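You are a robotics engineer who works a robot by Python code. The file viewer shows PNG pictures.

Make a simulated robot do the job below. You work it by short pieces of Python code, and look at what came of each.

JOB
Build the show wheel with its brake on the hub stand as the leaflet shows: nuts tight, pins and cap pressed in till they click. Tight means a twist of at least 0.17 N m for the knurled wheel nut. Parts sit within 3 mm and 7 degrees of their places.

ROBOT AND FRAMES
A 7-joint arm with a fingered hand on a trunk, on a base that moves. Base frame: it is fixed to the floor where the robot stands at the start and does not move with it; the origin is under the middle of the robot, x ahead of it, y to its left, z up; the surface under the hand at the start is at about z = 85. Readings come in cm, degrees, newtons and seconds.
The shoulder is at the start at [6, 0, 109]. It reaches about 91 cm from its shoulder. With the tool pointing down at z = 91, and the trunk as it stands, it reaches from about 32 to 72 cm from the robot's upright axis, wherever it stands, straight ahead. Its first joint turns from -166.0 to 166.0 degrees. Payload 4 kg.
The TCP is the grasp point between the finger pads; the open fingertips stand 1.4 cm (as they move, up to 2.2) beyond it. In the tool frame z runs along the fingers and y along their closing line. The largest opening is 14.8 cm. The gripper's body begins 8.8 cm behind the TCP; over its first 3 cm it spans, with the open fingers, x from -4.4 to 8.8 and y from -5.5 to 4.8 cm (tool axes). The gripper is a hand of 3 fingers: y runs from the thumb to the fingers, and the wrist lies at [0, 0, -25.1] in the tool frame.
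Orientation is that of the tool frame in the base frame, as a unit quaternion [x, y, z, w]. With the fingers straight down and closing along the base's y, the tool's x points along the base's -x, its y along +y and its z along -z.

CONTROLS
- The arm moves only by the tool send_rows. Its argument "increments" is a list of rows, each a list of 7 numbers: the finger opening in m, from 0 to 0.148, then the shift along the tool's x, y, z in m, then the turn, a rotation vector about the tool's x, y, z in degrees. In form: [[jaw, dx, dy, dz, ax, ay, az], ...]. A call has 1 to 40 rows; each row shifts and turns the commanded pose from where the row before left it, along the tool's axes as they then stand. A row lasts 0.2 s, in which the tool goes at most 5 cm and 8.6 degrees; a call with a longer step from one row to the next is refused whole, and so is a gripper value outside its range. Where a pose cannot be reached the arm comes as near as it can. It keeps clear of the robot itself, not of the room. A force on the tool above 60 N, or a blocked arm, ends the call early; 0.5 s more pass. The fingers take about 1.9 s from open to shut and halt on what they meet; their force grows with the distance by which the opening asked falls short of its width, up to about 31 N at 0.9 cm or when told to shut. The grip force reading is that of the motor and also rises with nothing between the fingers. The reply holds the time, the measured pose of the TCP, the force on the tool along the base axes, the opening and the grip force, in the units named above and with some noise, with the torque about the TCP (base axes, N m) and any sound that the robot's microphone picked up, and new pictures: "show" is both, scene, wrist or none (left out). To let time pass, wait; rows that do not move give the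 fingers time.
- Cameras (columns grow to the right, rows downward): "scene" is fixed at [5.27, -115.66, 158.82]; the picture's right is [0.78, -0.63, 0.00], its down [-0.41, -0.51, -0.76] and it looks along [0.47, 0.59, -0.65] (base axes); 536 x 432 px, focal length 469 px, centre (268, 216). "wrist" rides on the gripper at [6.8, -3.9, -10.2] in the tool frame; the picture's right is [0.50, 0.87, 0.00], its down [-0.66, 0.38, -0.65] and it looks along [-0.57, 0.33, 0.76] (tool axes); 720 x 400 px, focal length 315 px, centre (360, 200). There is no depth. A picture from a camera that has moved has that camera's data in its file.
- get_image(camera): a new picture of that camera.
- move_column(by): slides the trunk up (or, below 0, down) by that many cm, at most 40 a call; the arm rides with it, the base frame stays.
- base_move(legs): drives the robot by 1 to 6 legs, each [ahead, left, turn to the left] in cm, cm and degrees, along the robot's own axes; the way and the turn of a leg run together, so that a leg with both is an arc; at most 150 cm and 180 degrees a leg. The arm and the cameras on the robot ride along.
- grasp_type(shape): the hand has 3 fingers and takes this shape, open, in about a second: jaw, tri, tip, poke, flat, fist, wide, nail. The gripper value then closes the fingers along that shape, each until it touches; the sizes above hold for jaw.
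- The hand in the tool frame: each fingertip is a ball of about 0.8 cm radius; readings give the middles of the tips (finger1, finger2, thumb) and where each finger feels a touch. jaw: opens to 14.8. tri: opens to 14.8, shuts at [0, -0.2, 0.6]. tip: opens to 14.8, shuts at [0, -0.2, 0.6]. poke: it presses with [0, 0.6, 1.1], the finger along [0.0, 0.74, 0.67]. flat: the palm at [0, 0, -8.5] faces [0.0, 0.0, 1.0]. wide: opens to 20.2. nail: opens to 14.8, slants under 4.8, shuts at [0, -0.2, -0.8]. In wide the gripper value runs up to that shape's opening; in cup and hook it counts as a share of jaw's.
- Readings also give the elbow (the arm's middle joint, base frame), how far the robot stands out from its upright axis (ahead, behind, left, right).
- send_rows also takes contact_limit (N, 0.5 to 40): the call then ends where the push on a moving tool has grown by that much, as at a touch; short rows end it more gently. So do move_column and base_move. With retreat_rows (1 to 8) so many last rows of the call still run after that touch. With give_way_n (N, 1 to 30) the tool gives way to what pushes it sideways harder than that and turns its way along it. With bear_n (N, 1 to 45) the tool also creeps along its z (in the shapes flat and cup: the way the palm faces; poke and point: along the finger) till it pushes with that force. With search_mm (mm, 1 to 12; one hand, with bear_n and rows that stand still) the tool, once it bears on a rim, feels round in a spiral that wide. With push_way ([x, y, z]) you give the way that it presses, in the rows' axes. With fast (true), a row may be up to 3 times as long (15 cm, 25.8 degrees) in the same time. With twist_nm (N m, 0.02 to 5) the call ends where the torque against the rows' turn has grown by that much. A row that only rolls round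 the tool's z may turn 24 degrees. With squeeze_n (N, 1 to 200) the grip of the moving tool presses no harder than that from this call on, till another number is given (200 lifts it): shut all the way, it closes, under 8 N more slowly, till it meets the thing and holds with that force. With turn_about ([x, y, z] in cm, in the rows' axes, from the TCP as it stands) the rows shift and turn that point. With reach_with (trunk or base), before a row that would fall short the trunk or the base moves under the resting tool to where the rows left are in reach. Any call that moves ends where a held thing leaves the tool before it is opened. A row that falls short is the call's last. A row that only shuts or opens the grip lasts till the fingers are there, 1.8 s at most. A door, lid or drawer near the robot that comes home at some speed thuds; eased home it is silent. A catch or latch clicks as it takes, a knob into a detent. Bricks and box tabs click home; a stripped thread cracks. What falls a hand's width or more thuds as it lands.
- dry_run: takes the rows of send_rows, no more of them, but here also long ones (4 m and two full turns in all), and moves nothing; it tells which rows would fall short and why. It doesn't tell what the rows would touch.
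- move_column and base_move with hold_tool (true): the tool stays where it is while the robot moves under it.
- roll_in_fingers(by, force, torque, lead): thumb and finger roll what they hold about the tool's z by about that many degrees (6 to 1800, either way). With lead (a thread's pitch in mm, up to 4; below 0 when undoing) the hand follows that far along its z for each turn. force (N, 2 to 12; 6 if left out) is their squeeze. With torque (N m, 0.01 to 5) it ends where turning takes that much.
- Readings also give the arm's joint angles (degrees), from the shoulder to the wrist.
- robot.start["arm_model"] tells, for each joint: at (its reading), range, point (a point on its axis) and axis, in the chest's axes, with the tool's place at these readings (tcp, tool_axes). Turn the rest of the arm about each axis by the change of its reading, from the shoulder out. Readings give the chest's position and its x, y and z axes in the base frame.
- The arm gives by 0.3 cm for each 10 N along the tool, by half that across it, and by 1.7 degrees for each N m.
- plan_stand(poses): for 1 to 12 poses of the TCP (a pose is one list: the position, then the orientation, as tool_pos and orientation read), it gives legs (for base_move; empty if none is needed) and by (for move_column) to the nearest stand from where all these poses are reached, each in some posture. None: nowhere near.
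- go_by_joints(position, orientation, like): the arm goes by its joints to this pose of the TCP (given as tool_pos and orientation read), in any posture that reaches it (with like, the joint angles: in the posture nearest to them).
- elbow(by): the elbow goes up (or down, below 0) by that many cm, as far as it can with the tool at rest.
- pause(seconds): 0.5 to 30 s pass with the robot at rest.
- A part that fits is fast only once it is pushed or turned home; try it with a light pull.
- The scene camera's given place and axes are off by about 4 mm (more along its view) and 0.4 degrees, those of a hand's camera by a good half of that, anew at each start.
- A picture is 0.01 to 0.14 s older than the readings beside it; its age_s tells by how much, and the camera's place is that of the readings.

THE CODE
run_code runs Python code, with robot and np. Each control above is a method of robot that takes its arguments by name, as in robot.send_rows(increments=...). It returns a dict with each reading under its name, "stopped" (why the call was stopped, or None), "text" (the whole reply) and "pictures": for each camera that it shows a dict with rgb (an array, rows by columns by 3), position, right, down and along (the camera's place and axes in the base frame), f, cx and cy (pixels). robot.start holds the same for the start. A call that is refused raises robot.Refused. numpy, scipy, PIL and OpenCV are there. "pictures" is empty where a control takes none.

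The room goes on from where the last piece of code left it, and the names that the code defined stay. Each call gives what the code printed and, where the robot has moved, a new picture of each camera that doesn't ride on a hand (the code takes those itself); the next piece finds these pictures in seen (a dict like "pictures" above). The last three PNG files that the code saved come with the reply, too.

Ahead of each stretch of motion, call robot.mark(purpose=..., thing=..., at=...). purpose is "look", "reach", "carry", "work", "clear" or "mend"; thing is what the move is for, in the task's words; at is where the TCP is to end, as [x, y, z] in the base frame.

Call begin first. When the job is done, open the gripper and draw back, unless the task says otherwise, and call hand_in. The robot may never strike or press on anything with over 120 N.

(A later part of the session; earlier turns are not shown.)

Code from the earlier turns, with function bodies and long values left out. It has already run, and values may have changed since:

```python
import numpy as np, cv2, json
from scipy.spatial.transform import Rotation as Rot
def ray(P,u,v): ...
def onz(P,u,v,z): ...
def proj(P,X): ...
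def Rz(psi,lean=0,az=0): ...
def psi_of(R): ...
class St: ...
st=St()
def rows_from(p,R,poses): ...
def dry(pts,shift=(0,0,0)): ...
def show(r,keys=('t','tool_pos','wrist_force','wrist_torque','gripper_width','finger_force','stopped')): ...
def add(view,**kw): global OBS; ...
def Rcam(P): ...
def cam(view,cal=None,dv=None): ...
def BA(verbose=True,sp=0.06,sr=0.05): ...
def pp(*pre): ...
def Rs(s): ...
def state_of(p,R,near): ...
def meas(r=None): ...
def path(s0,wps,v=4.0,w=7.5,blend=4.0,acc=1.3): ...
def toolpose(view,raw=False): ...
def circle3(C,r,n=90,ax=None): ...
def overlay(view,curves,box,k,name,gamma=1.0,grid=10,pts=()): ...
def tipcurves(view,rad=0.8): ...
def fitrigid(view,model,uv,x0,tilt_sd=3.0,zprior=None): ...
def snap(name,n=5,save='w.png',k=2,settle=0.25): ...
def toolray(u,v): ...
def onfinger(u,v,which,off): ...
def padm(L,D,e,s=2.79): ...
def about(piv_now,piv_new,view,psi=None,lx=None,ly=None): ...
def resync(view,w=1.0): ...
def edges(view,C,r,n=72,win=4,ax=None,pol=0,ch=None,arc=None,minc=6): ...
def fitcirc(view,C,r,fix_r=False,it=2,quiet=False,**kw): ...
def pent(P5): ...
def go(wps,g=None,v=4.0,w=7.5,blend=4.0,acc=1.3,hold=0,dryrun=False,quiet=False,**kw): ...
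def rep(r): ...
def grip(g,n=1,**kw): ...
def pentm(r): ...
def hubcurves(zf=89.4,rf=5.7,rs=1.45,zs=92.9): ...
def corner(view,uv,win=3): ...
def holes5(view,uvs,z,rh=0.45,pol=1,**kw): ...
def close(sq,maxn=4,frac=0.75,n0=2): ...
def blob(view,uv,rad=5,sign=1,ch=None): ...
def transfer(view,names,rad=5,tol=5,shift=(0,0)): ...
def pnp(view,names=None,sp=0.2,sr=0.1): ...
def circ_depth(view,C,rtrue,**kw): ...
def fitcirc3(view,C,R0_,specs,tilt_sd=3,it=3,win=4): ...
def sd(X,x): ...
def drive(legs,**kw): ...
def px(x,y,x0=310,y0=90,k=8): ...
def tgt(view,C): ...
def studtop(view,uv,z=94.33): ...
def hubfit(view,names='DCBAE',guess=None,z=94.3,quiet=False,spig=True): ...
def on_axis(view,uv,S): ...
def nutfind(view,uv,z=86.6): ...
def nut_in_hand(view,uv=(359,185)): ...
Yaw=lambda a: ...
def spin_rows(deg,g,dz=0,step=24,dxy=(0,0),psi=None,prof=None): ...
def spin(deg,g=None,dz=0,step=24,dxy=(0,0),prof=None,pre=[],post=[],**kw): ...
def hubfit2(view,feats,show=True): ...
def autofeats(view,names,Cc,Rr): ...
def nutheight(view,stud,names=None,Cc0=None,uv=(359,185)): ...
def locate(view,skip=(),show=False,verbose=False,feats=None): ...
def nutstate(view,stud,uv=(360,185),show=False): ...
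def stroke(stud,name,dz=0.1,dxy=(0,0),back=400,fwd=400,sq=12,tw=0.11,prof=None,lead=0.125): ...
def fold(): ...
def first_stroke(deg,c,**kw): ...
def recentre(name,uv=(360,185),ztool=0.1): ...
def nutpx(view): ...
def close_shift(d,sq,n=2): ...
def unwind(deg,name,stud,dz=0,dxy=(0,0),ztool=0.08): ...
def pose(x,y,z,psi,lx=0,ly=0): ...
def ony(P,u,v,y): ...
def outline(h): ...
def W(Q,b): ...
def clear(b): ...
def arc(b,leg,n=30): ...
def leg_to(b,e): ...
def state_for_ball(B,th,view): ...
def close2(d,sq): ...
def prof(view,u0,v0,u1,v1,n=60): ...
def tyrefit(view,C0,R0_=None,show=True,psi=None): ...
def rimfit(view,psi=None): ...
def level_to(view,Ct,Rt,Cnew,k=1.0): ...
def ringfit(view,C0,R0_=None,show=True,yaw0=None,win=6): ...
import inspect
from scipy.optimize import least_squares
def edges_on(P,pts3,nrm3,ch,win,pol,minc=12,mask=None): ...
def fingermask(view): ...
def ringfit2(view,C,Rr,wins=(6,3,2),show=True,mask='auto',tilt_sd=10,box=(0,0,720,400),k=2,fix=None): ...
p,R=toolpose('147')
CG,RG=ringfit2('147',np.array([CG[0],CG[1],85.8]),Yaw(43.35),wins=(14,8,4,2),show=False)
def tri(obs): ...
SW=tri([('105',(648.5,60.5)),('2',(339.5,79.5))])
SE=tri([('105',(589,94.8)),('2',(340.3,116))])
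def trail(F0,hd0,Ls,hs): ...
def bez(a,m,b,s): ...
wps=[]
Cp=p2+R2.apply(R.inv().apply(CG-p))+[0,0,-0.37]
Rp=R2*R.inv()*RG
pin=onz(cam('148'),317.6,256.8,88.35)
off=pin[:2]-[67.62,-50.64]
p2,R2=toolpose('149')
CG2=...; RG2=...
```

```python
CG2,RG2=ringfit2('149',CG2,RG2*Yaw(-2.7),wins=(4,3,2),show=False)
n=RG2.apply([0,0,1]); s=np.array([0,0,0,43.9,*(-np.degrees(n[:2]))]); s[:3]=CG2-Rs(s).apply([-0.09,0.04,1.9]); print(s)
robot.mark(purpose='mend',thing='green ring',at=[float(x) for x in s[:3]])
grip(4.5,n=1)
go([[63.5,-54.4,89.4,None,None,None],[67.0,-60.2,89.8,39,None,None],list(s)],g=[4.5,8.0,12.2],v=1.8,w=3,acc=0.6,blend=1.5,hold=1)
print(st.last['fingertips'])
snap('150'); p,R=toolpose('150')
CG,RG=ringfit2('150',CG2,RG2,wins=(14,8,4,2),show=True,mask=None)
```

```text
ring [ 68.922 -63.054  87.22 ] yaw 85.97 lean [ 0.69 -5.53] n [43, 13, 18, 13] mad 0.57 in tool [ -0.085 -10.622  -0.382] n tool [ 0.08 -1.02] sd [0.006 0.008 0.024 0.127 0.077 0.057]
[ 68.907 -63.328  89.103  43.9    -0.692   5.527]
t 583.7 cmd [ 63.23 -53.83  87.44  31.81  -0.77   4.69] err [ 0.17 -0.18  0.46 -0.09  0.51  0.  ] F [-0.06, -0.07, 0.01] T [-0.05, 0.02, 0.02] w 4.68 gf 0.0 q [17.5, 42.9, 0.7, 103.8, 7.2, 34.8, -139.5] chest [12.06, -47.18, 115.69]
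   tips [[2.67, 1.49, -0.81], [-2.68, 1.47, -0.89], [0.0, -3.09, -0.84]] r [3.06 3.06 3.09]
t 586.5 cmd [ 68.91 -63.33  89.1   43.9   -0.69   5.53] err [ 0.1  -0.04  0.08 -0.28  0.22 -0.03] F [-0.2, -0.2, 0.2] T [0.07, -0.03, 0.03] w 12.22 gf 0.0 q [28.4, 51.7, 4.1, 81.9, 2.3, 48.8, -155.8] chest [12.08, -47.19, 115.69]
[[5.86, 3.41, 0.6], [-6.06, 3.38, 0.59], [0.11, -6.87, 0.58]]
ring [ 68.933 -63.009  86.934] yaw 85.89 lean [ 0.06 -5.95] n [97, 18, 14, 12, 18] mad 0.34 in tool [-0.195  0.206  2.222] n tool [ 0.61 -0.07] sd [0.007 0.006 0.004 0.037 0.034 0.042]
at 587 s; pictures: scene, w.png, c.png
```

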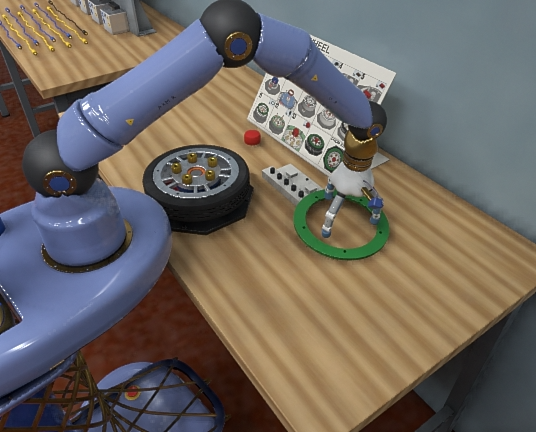

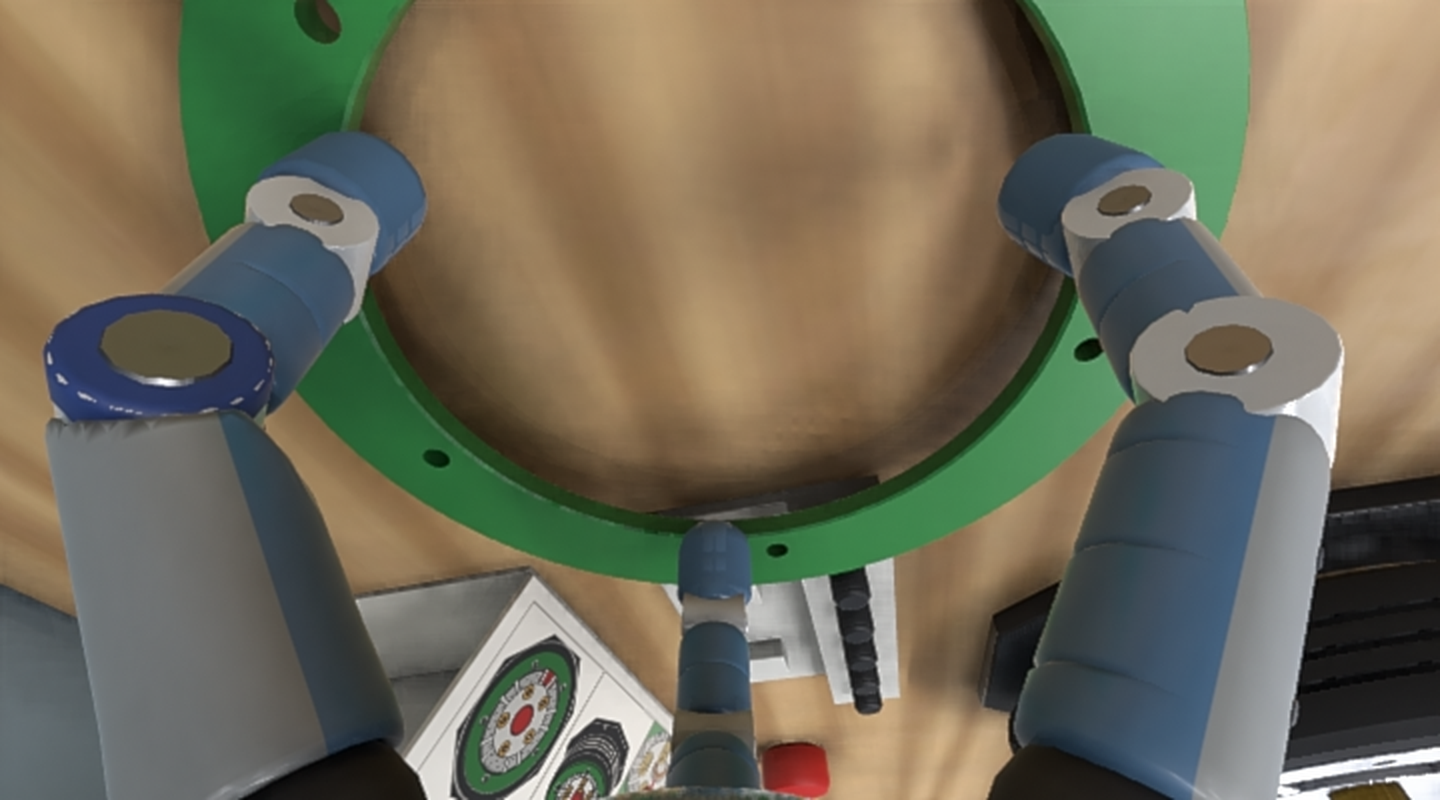

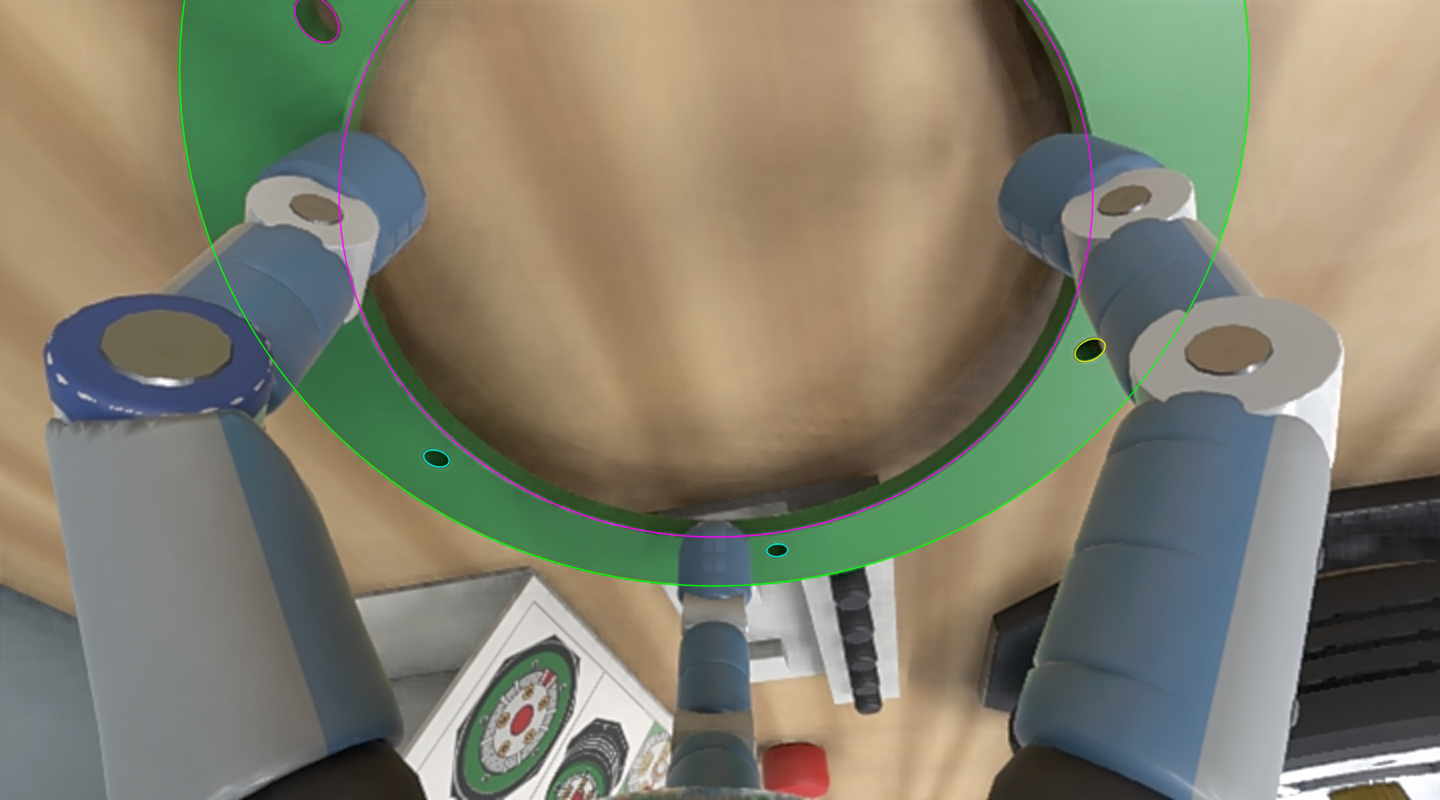

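```python
def match(view,C,Rr,off,psi=None):
    p,R=toolpose(view); dn=-np.degrees(Rr.apply([0,0,1])-R.apply([0,0,-1]))
    return about(p+R.apply(off),C,view,psi,st.s[4]+dn[0],st.s[5]+dn[1])
s=match('150',CG,RG,[-0.09,0.04,0.03]); print(s)
robot.mark(purpose='reach',thing='green ring',at=[float(x) for x in s[:3]])
go([list(s)],g=12.6,v=0.5,acc=0.2,contact_limit=4,hold=1)
print(st.last['fingertips'])
snap('151'); p,R=toolpose('151')
CG,RG=ringfit2('151',CG,RG,wins=(8,4,2),show=False,mask=None)
```

```text
[ 68.851 -62.926  86.939  43.9    -0.296   5.999]
t 588.4 cmd [ 68.85 -62.93  86.94  43.9   -0.3    6.  ] err [ 0.23 -0.08  0.18 -0.02  0.32  0.07] F [0.3, -0.2, 0.1] T [-0.02, 0.0, 0.0] w 12.52 gf 0.2 q [28.8, 53.8, 4.8, 82.2, 2.5, 46.3, -156.3] chest [12.06, -47.19, 115.69]
[[6.07, 3.47, 0.6], [-6.17, 3.53, 0.62], [0.06, -7.08, 0.57]]
ring [ 68.95  -62.936  86.897] yaw 85.90 lean [ 0.13 -5.82] n [87, 18, 15, 18] mad 0.46 in tool [-0.06   0.107  0.155] n tool [-0.2   0.11] sd [0.006 0.01  0.004 0.046 0.029 0.057]
at 588 s; pictures: scene, w.png
```

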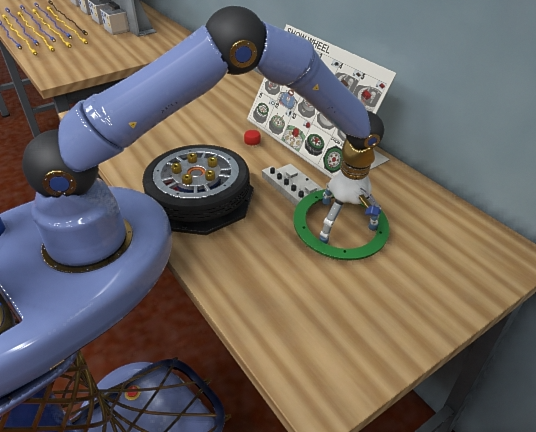

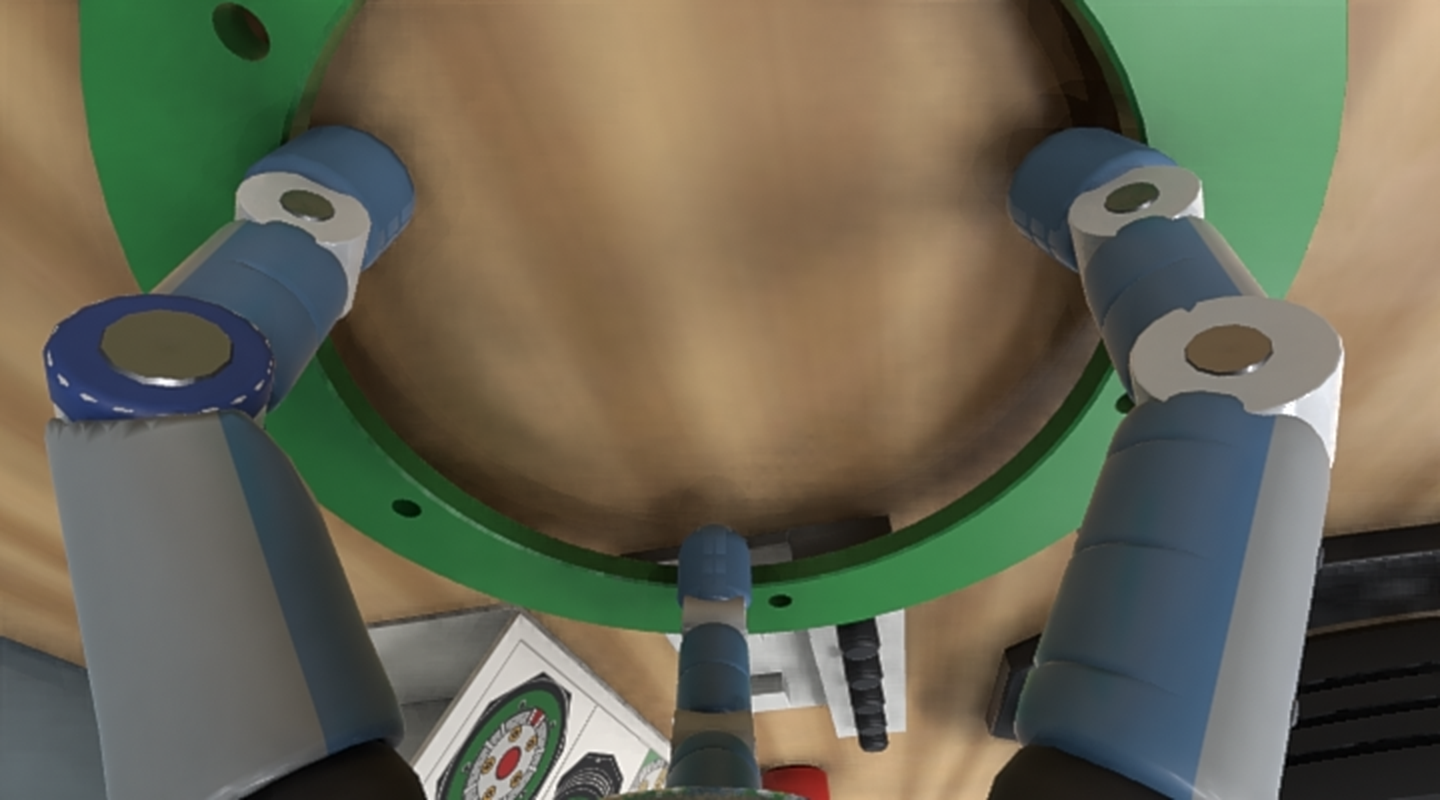

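```python
s0=st.s.copy(); rows=[[0.131,0,0,0.0012,0,0,0],[0.135,0,0,0.0008,0,0,0],[0.148,0,0,0,0,0,0]]
r=robot.send_rows(increments=rows); st.last=r; st.g=14.8; st.s[:3]+=Rs(st.s).apply([0,0,0.2]); rep(r); print(r['fingertips'])
snap('152'); p,R=toolpose('152')
CG,RG=ringfit2('152',CG,RG,wins=(8,4,2),show=False,mask=None)
```

```text
t 590.1 cmd [ 68.85 -62.91  86.74  43.9   -0.3    6.  ] err [ 0.07 -0.06  0.27 -0.02  0.56 -0.21] F [-0.9, 0.2, 3.8] T [-0.04, -0.09, 0.01] w 14.68 gf 0.2 q [28.7, 53.7, 4.8, 82.7, 2.4, 45.7, -156.2] chest [12.03, -47.17, 115.69]
    {'touch': [[7.11, 4.51, 0.64], [-7.0, 4.41, 0.7], [0.31, -8.43, 0.81]]}
[[6.73, 3.81, 0.8], [-6.57, 3.69, 0.84], [-0.06, -7.65, 0.79]]
ring [ 68.998 -63.069  86.873] yaw 85.86 lean [-0.05 -5.89] n [81, 18, 13, 18] mad 0.48 in tool [-0.043 -0.012  0.094] n tool [-0.16 -0.1 ] sd [0.006 0.01  0.004 0.046 0.031 0.06 ]
at 590 s; pictures: scene, w.png
```

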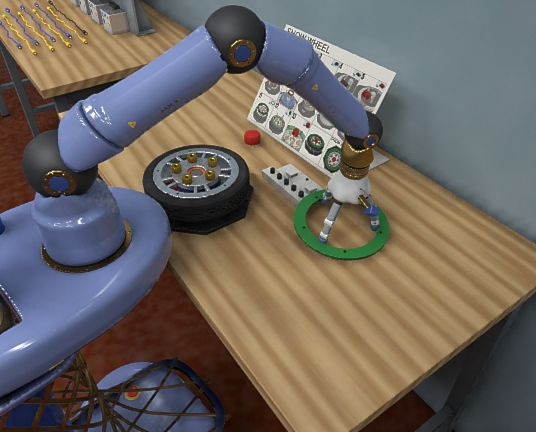

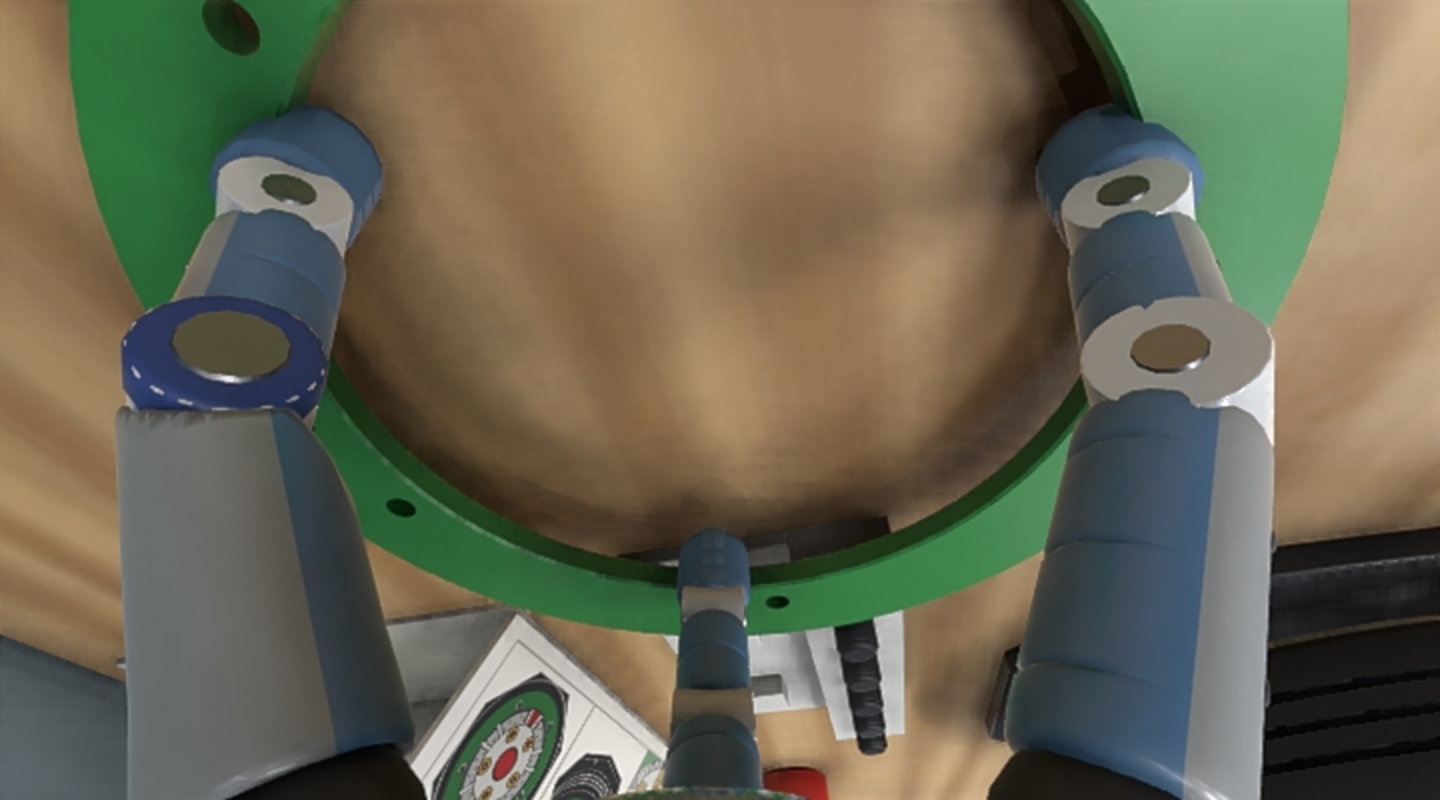

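```python
robot.mark(purpose='carry',thing='green ring',at=[67.9,-63.8,89.0])
go([[68.85,-63.05,87.8,None,None,5],[67.9,-63.8,89.0,None,0,0]],v=0.8,w=2,acc=0.25,blend=0.6,hold=2)
print(st.last['fingertips'])
snap('153'); p2,R2=toolpose('153')
CG,RG=ringfit2('153',p2+R2.apply(R.inv().apply(CG-p)),R2*R.inv()*RG,wins=(10,5,3,2),show=False,mask=None); p,R=p2,R2
```

```text
t 592.2 cmd [ 67.9 -63.8  89.   43.9   0.    0. ] err [ 0.06  0.04  0.04 -0.11  0.43  0.17] F [-0.44, -0.38, -3.49] T [-0.01, 0.01, 0.0] w 14.09 gf 0.0 q [24.0, 49.0, -0.5, 87.5, 1.0, 43.2, -153.6] chest [12.09, -47.19, 115.65]
    {'touch': [[7.35, 4.22, 0.51], [-7.14, 4.71, 0.46], [0.4, -8.18, 0.69]]}
[[6.59, 4.19, 0.63], [-6.75, 3.99, 0.72], [0.0, -7.36, 0.79]]
ring [ 68.022 -63.072  88.906] yaw -167.68 lean [1.41 0.39] n [60, 0] mad 0.25 in tool [-0.685  0.606  0.13 ] n tool [-1.71 -0.8 ] sd [  0.155   0.477   0.083  13.086   6.841 628.527]
at 593 s; pictures: scene, w.png
```

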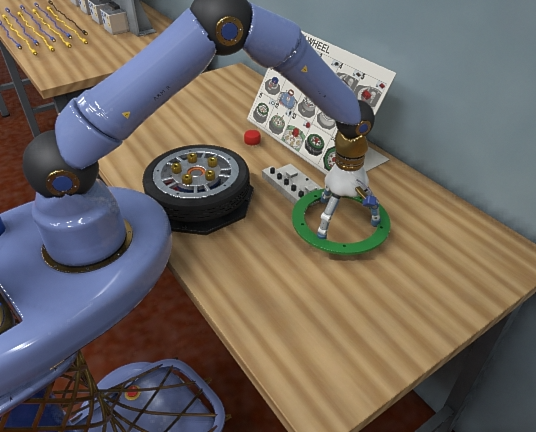

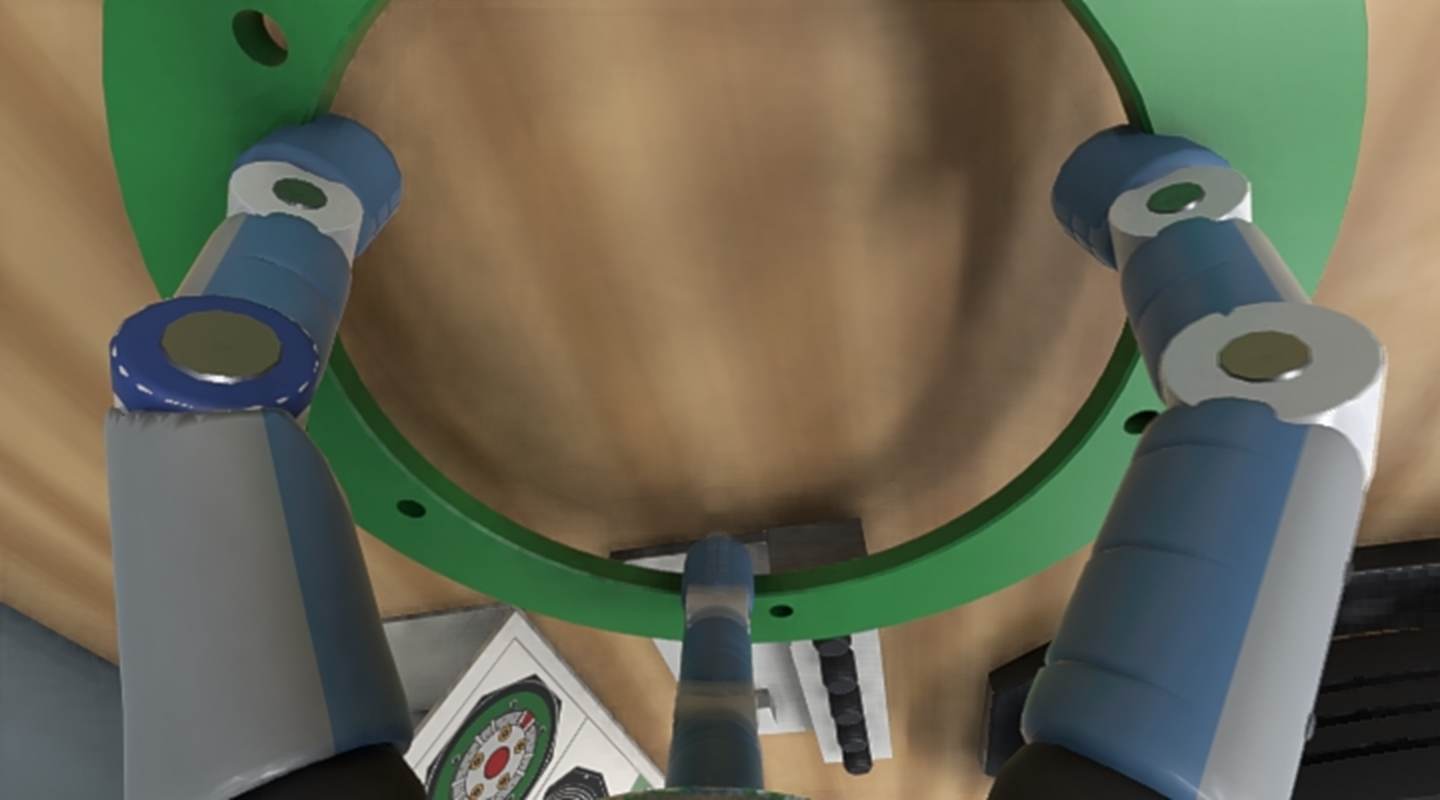

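```python
src=inspect.getsource(ringfit2).replace("x[6]/0.02]","x[6]/0.02,x[5]/0.5]"); exec(src)
for k in ['154','155']:
    snap(k,n=2); p,R=toolpose(k)
    CG,RG=ringfit2(k,p+R.apply([-0.1,0.42,0.1]),Yaw(85.9),wins=(12,6,3,2),show=(k=='155'),mask=None)
    r=robot.pause(seconds=0.5); print(r['t'],r['fingertips'],r['gripper_width'],r['mean force'],r.get('touch'))
```

```text
ring [ 67.816 -63.686  88.967] yaw 85.19 lean [ 0.51 -0.77] n [84, 18, 18, 18] mad 0.49 in tool [-0.119  0.31   0.067] n tool [-0.26 -1.02] sd [0.006 0.011 0.004 0.052 0.032 0.073]
593.3 [[6.67, 4.01, 0.76], [-6.72, 4.03, 0.97], [0.0, -7.36, 0.79]] 14.44 [0.2, 0.06, -3.73] [[7.43, 3.99, 0.64], [-7.12, 4.51, 0.83], [0.3, -8.18, 0.7]]
ring [ 67.816 -63.756  88.952] yaw 85.55 lean [ 0.12 -0.52] n [84, 18, 16, 18] mad 0.52 in tool [-0.07   0.26   0.081] n tool [-0.16 -0.57] sd [0.006 0.01  0.004 0.048 0.033 0.064]
593.9 [[7.24, 3.74, 0.57], [-6.38, 3.55, 0.52], [-0.02, -7.46, 0.68]] 13.83 [-0.15, -0.19, -3.72] [[8.1, 3.58, 0.41], [-7.1, 3.9, 0.27], [-0.08, -8.25, 0.55]]
at 594 s; pictures: scene, w.png, c.png
```

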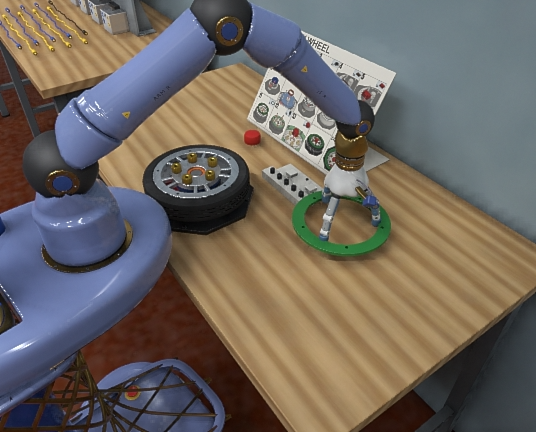

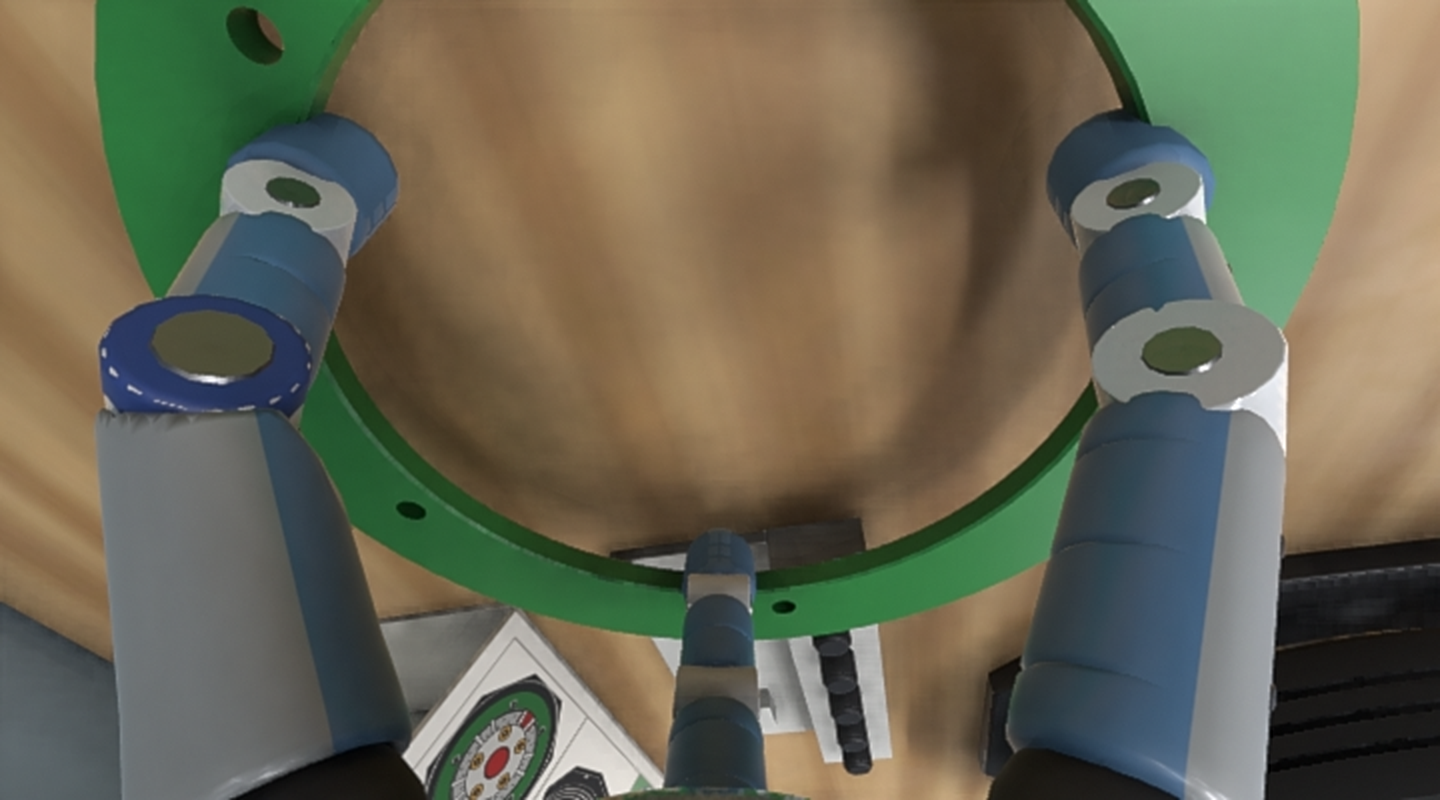

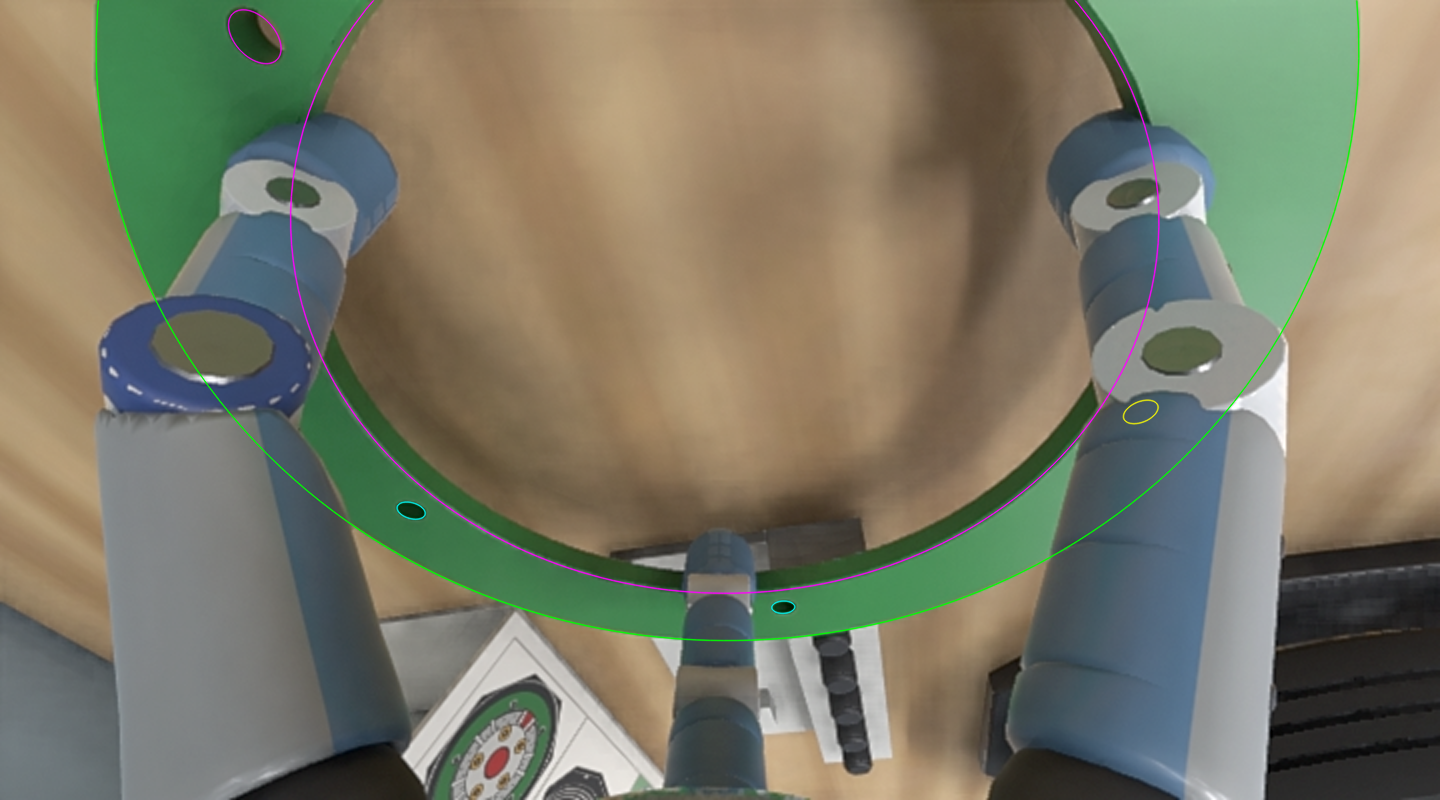

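```python
robot.mark(purpose='carry',thing='green ring',at=[49.05,-33.45,95.2])
r=go([[62,-60.5,92.3,40,0,0],[53.5,-48,97.6,32,0,0],[49.05,-33.6,97.6,26.3,0,0],[49.05,-33.6,95.3,26.3,0,0]],v=3.0,w=5,acc=0.5,blend=[5,6,1.2],contact_limit=None) if False else go([[62,-60.5,92.3,40,0,0],[53.5,-48,97.6,32,0,0],[49.05,-33.6,97.6,26.3,0,0],[49.05,-33.6,95.5,26.3,0,0]],v=3.0,w=5,acc=0.5,blend=[5,6,1.0])
print(st.last['fingertips'])
snap('156',n=1,settle=0.1)
```

```text
t 598.3 cmd [ 49.05 -33.6   95.5   26.3    0.     0.  ] err [-0.09  0.   -0.17  0.05  0.45  0.1 ] F [-1.0, -0.7, -3.4] T [-0.02, -0.05, 0.03] w 14.34 gf 0.1 q [-17.1, 18.2, 0.5, 131.7, -0.6, 29.6, -93.1] chest [12.06, -47.17, 115.69]
    {'touch': [[7.72, 3.96, 0.81], [-7.42, 4.52, 0.86], [-0.04, -7.96, 0.69]]}
[[6.88, 3.98, 0.89], [-6.82, 4.03, 0.9], [-0.02, -7.22, 0.8]]
at 598 s; pictures: scene, w.png
```

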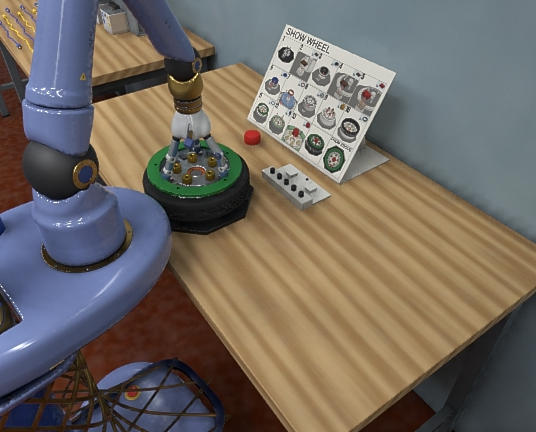

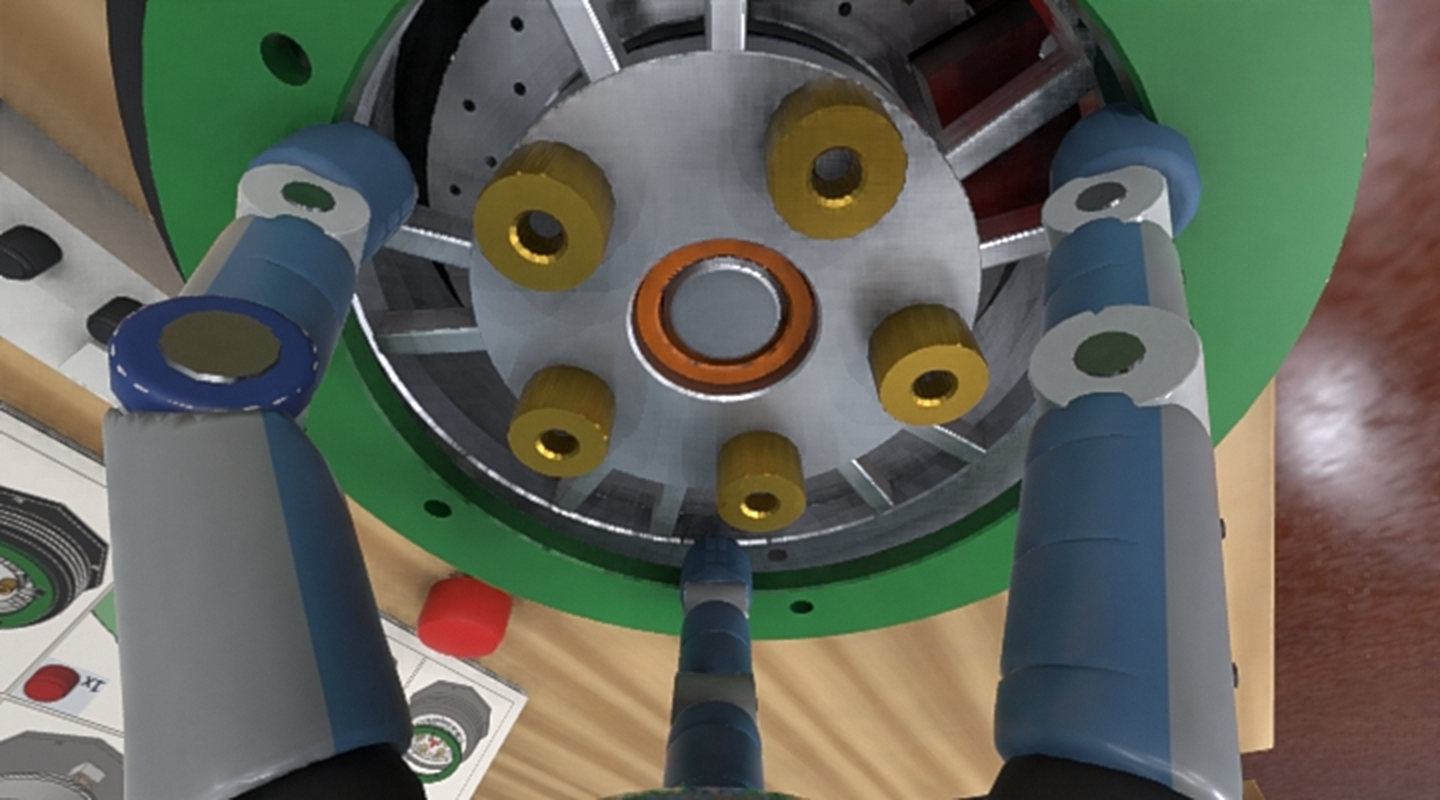

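```python
p,R=toolpose('156')
CG,RG=ringfit2('156',p+R.apply([-0.07,0.45,0.2]),Yaw(69.5),wins=(12,6,3,2),show=True,mask=None)
```

```text
ring [ 48.982 -33.801  95.256] yaw 69.44 lean [ 2.08 -2.93] n [77] mad 0.70 in tool [0.026 0.062 0.182] n tool [-1.09 -3.61] sd [0.024 0.04  0.01  0.156 0.102 0.5  ]
at 598 s; pictures: c.png
```

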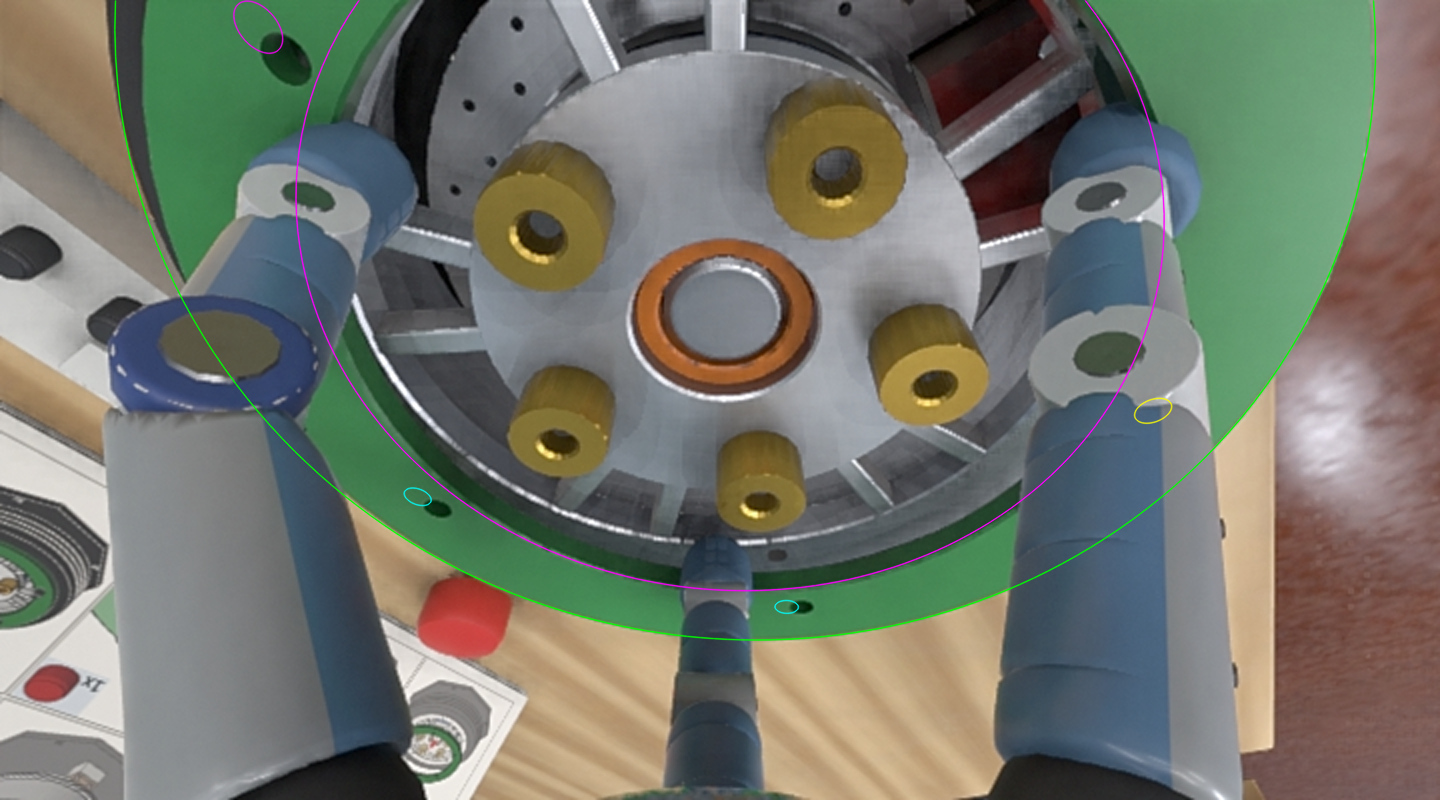

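```python
GCH2=(-0.9,1.0,-0.1)
src=src.replace('GCH','GCH2'); exec(src)
def ring_from_holes(view,uvs,ks,C,yaw):
    P=cam(view); M=np.array([Yaw(72*k).apply([9.2,0,0]) for k in ks]); T=lambda x:Rot.from_rotvec([x[4],x[5],0],degrees=True)*Yaw(x[3]); x0=np.r_[C,yaw,0,0]
    s=least_squares(lambda x:np.r_[(proj(P,T(x).apply(M)+x[:3])-uvs).ravel(),(x-x0)/[1,1,1,5,2,2]],x0); return s.x[:3],T(s.x)
YCH=(0.5,0.5,-1.0)
def hubfit(view,C=None,Rr=None,wins=(6,3,2),show=False,mask=None,tilt=None):
    """centre of the rim's top face from the nuts' top outlines"""
    P=cam(view); C=np.array([49.05,-33.42,93.35]) if C is None else np.array(C,float); Rr=Rr or Yaw(-4.1); R0=Rr if tilt is None else tilt; C0=C.copy()
    a=np.radians(np.arange(0,360,6.)); e=np.stack([np.cos(a),np.sin(a),0*a],1)
    for win in wins:
        obs=[]
        for k in range(5):
            o=Yaw(72*k).apply([4.6,0,1.59]); cl=Rr.inv().apply(P['position']-C)-o; sel=(e[:,:2]@cl[:2])<1.165*0.6
            uv,i=edges_on(P,C+Rr.apply(o+1.165*e[sel]),Rr.apply(e[sel]),YCH,win,-1,mask=mask,minc=14)
            if len(uv)>8: obs.append((uv,o))
        def res(x):
            R1=Rot.from_rotvec(x[3:6],degrees=True)*Rr; C1=C+x[:3]; n=R1.apply([0,0,1]); out=[]
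            for uv,o in obs:
                D=np.array([ray(P,*q) for q in uv]); O=C1+R1.apply(o); tt=((O-P['position'])@n)/(D@n); X=R1.inv().apply(P['position']+D*tt[:,None]-O)
                out.append((np.hypot(X[:,0],X[:,1])-1.165-x[6])/(0.0012*tt*np.linalg.norm(D,axis=1)))
            return np.r_[np.concatenate(out),(R1*R0.inv()).as_rotvec(degrees=True)[:2]/0.1,x[6]/0.02,(C1-C0)/0.5]
        s=least_squares(res,np.zeros(7),loss='soft_l1'); C=C+s.x[:3]; Rr=Rot.from_rotvec(s.x[3:6],degrees=True)*Rr
    ex=Rr.apply([1,0,0]); print('hub',np.round(C,3),'yaw %.2f'%np.degrees(np.arctan2(ex[1],ex[0])),'lean',np.round(np.degrees(Rr.apply([0,0,1])[:2]),2),[len(o[0]) for o in obs],'mad %.2f dr %.3f'%(np.median(np.abs(s.fun)),s.x[6]))
    if show:
        t=np.linspace(0,2*np.pi,80); cc=lambda r,o:C+Rr.apply(np.stack([r*np.cos(t),r*np.sin(t),0*t],1)+o)
        cur=[cc(1.165,Yaw(72*k).apply([4.6,0,1.59])) for k in range(5)]+[cc(0.33,Yaw(72*k).apply([9.2,0,0])) for k in range(5)]+[cc(2.18,[0,0,0])]
        cur=[c[((c-P['position'])@P['along'])>3] for c in cur]; overlay(view,[c for c in cur if len(c)],(160,0,560,320),3,'h.png',grid=0,gamma=0.8)
    return C,Rr
CG,RG=ring_from_holes('156',np.array([[143,29.5],[218.8,254.5],[401,303.8]]),[3,4,0],p+R.apply([-0.07,0.45,0.2]),68.5)
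CG,RG=ringfit2('156',CG,RG,wins=(4,3,2),show=True,mask=None)
CH,RH=hubfit('156',show=True)
```

```text
ring [ 48.865 -33.327  95.177] yaw 70.18 lean [ 1.3  -1.95] n [91, 0, 18, 18, 18] mad 0.42 in tool [-0.077  0.54   0.261] n tool [-0.82 -2.39] sd [0.006 0.009 0.003 0.045 0.033 0.057]
hub [ 49.01  -33.414  93.449] yaw -3.64 lean [-0.11 -0.14] [31, 31, 32, 33, 32] mad 0.22 dr -0.012
at 598 s; pictures: c.png, h.png
```

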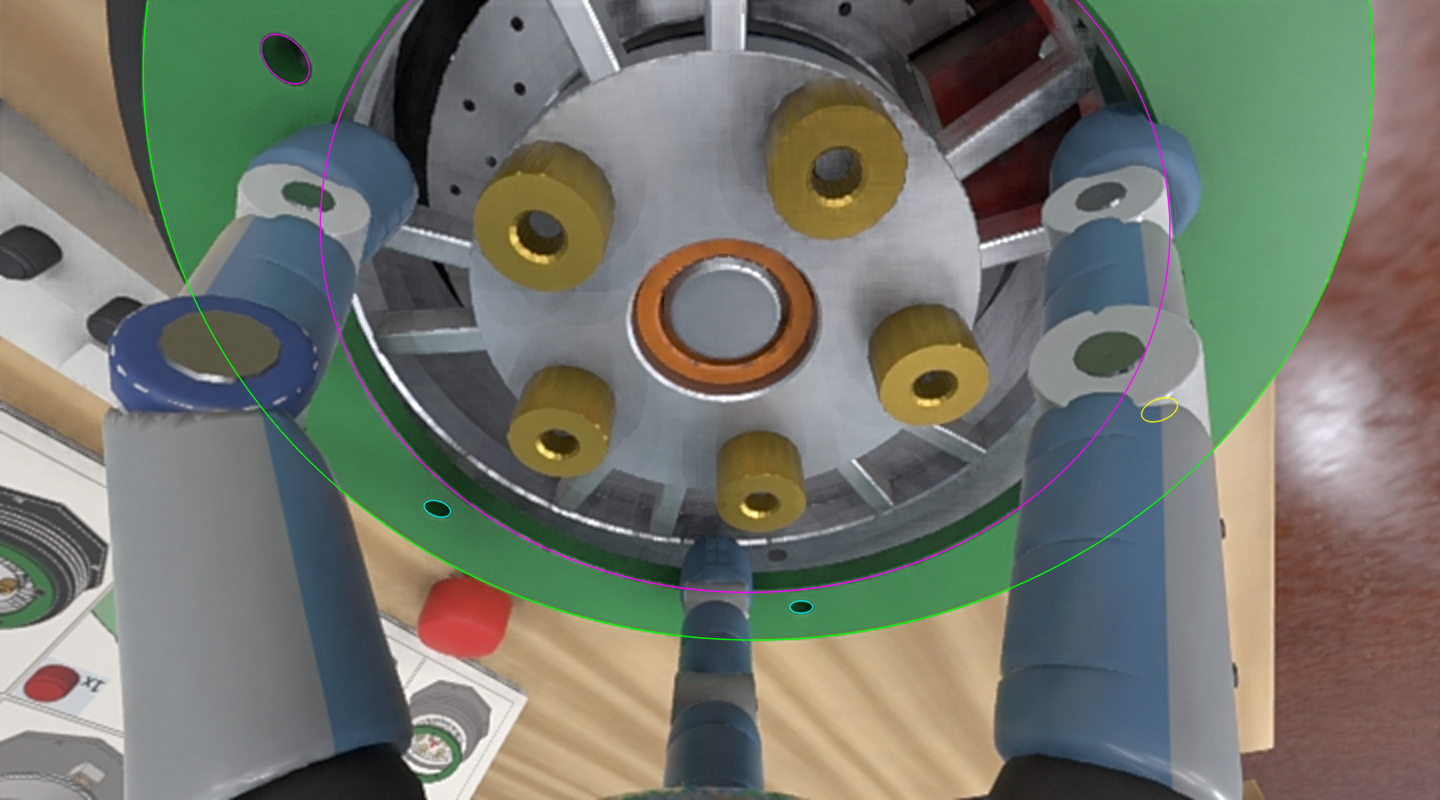

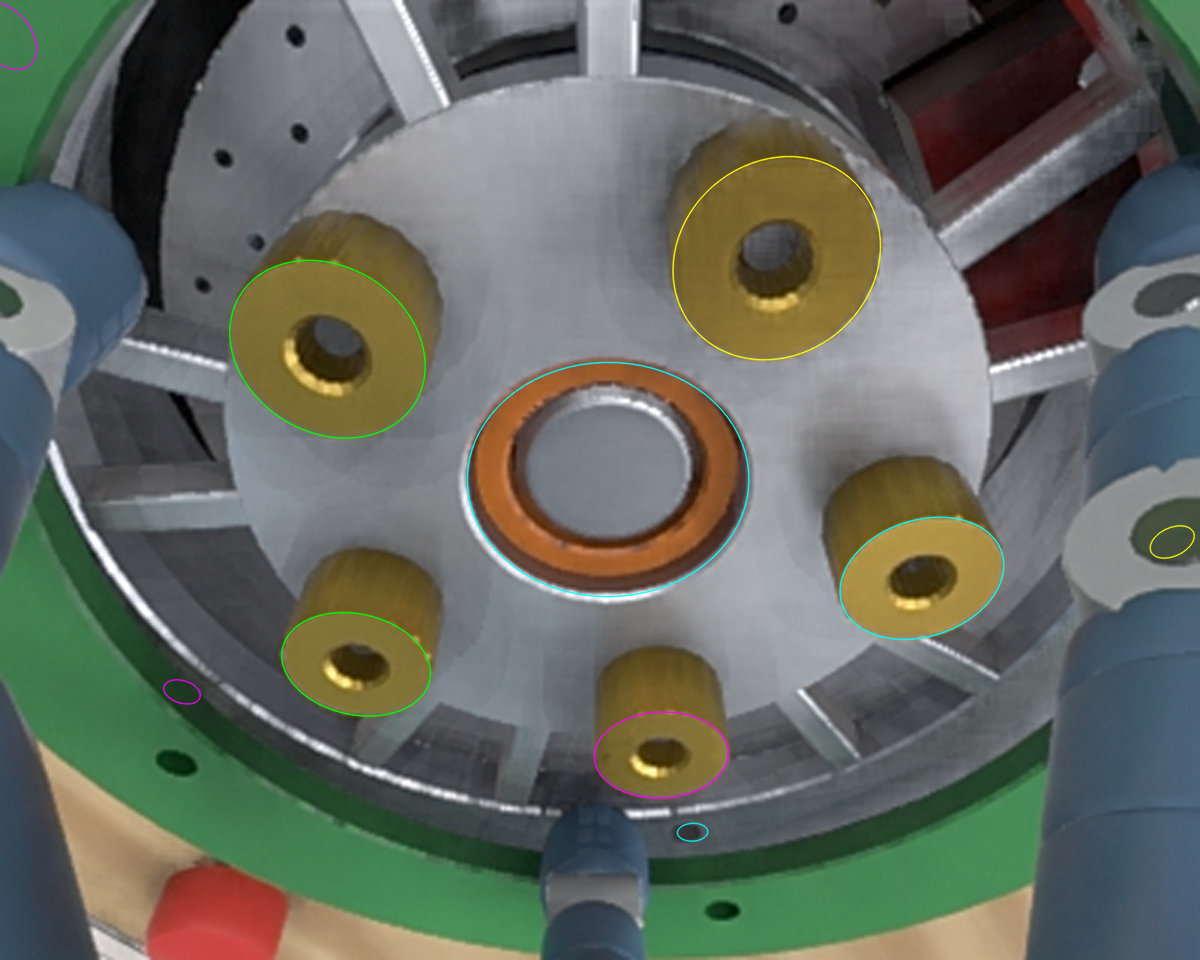

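```python
n=RG.apply([0,0,1]); s=about(CG,CH+[0,0,0.62-0.15],'156',st.s[3]-1.8,st.s[4]+0.6*np.degrees(n[0]),st.s[5]+0.6*np.degrees(n[1])); print(s)
robot.mark(purpose='carry',thing='green ring',at=[float(x) for x in s[:3]])
s1=s.copy(); s1[2]+=0.6
go([list(s1),list(s)],v=0.4,w=1.0,acc=0.15,blend=0.3,contact_limit=7,hold=1)
print(st.last['fingertips'])
snap('157',n=2)
CG,RG=ringfit2('157',CH+[0,0,0.62],Yaw(68.4),wins=(8,4,3,2),show=True,mask=None)
CH,RH=hubfit('157',CH,RH)
```

```text
[ 49.176 -33.686  94.255  24.5     0.78   -1.17 ]
t 600.2 cmd [ 49.17 -33.69  94.64  24.51   0.77  -1.16] err [ 0.13 -0.09  0.16  0.2   0.56  0.4 ] F [-0.4, 0.1, 4.1] T [0.1, 0.21, 0.08] w 14.55 gf 0.1 q [-18.6, 19.2, -0.6, 131.8, -2.0, 28.2, -89.8] chest [12.03, -47.17, 115.69]
   STOP stopped in row 7: the force on the tool changed by as much as was asked; the commanded pose now lies on the row's line, as far along as the tool got
    {'touch': [[7.4, 4.34, 1.0], [-7.13, 4.61, 0.89], [-0.38, -8.25, 0.79]]}
[[6.9, 3.9, 0.7], [-6.94, 4.02, 0.73], [-0.09, -7.6, 0.83]]
ring [ 49.277 -33.568  94.124] yaw 68.23 lean [0.07 0.15] n [80, 0, 18, 13, 17] mad 0.35 in tool [-0.112  0.371  0.591] n tool [-0.96 -0.94] sd [0.006 0.009 0.004 0.043 0.034 0.057]
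hub [ 49.109 -33.38   93.299] yaw -3.69 lean [-0.11 -0.24] [32, 31, 32, 33, 32] mad 0.24 dr -0.009
at 600 s; pictures: scene, w.png, c.png
```

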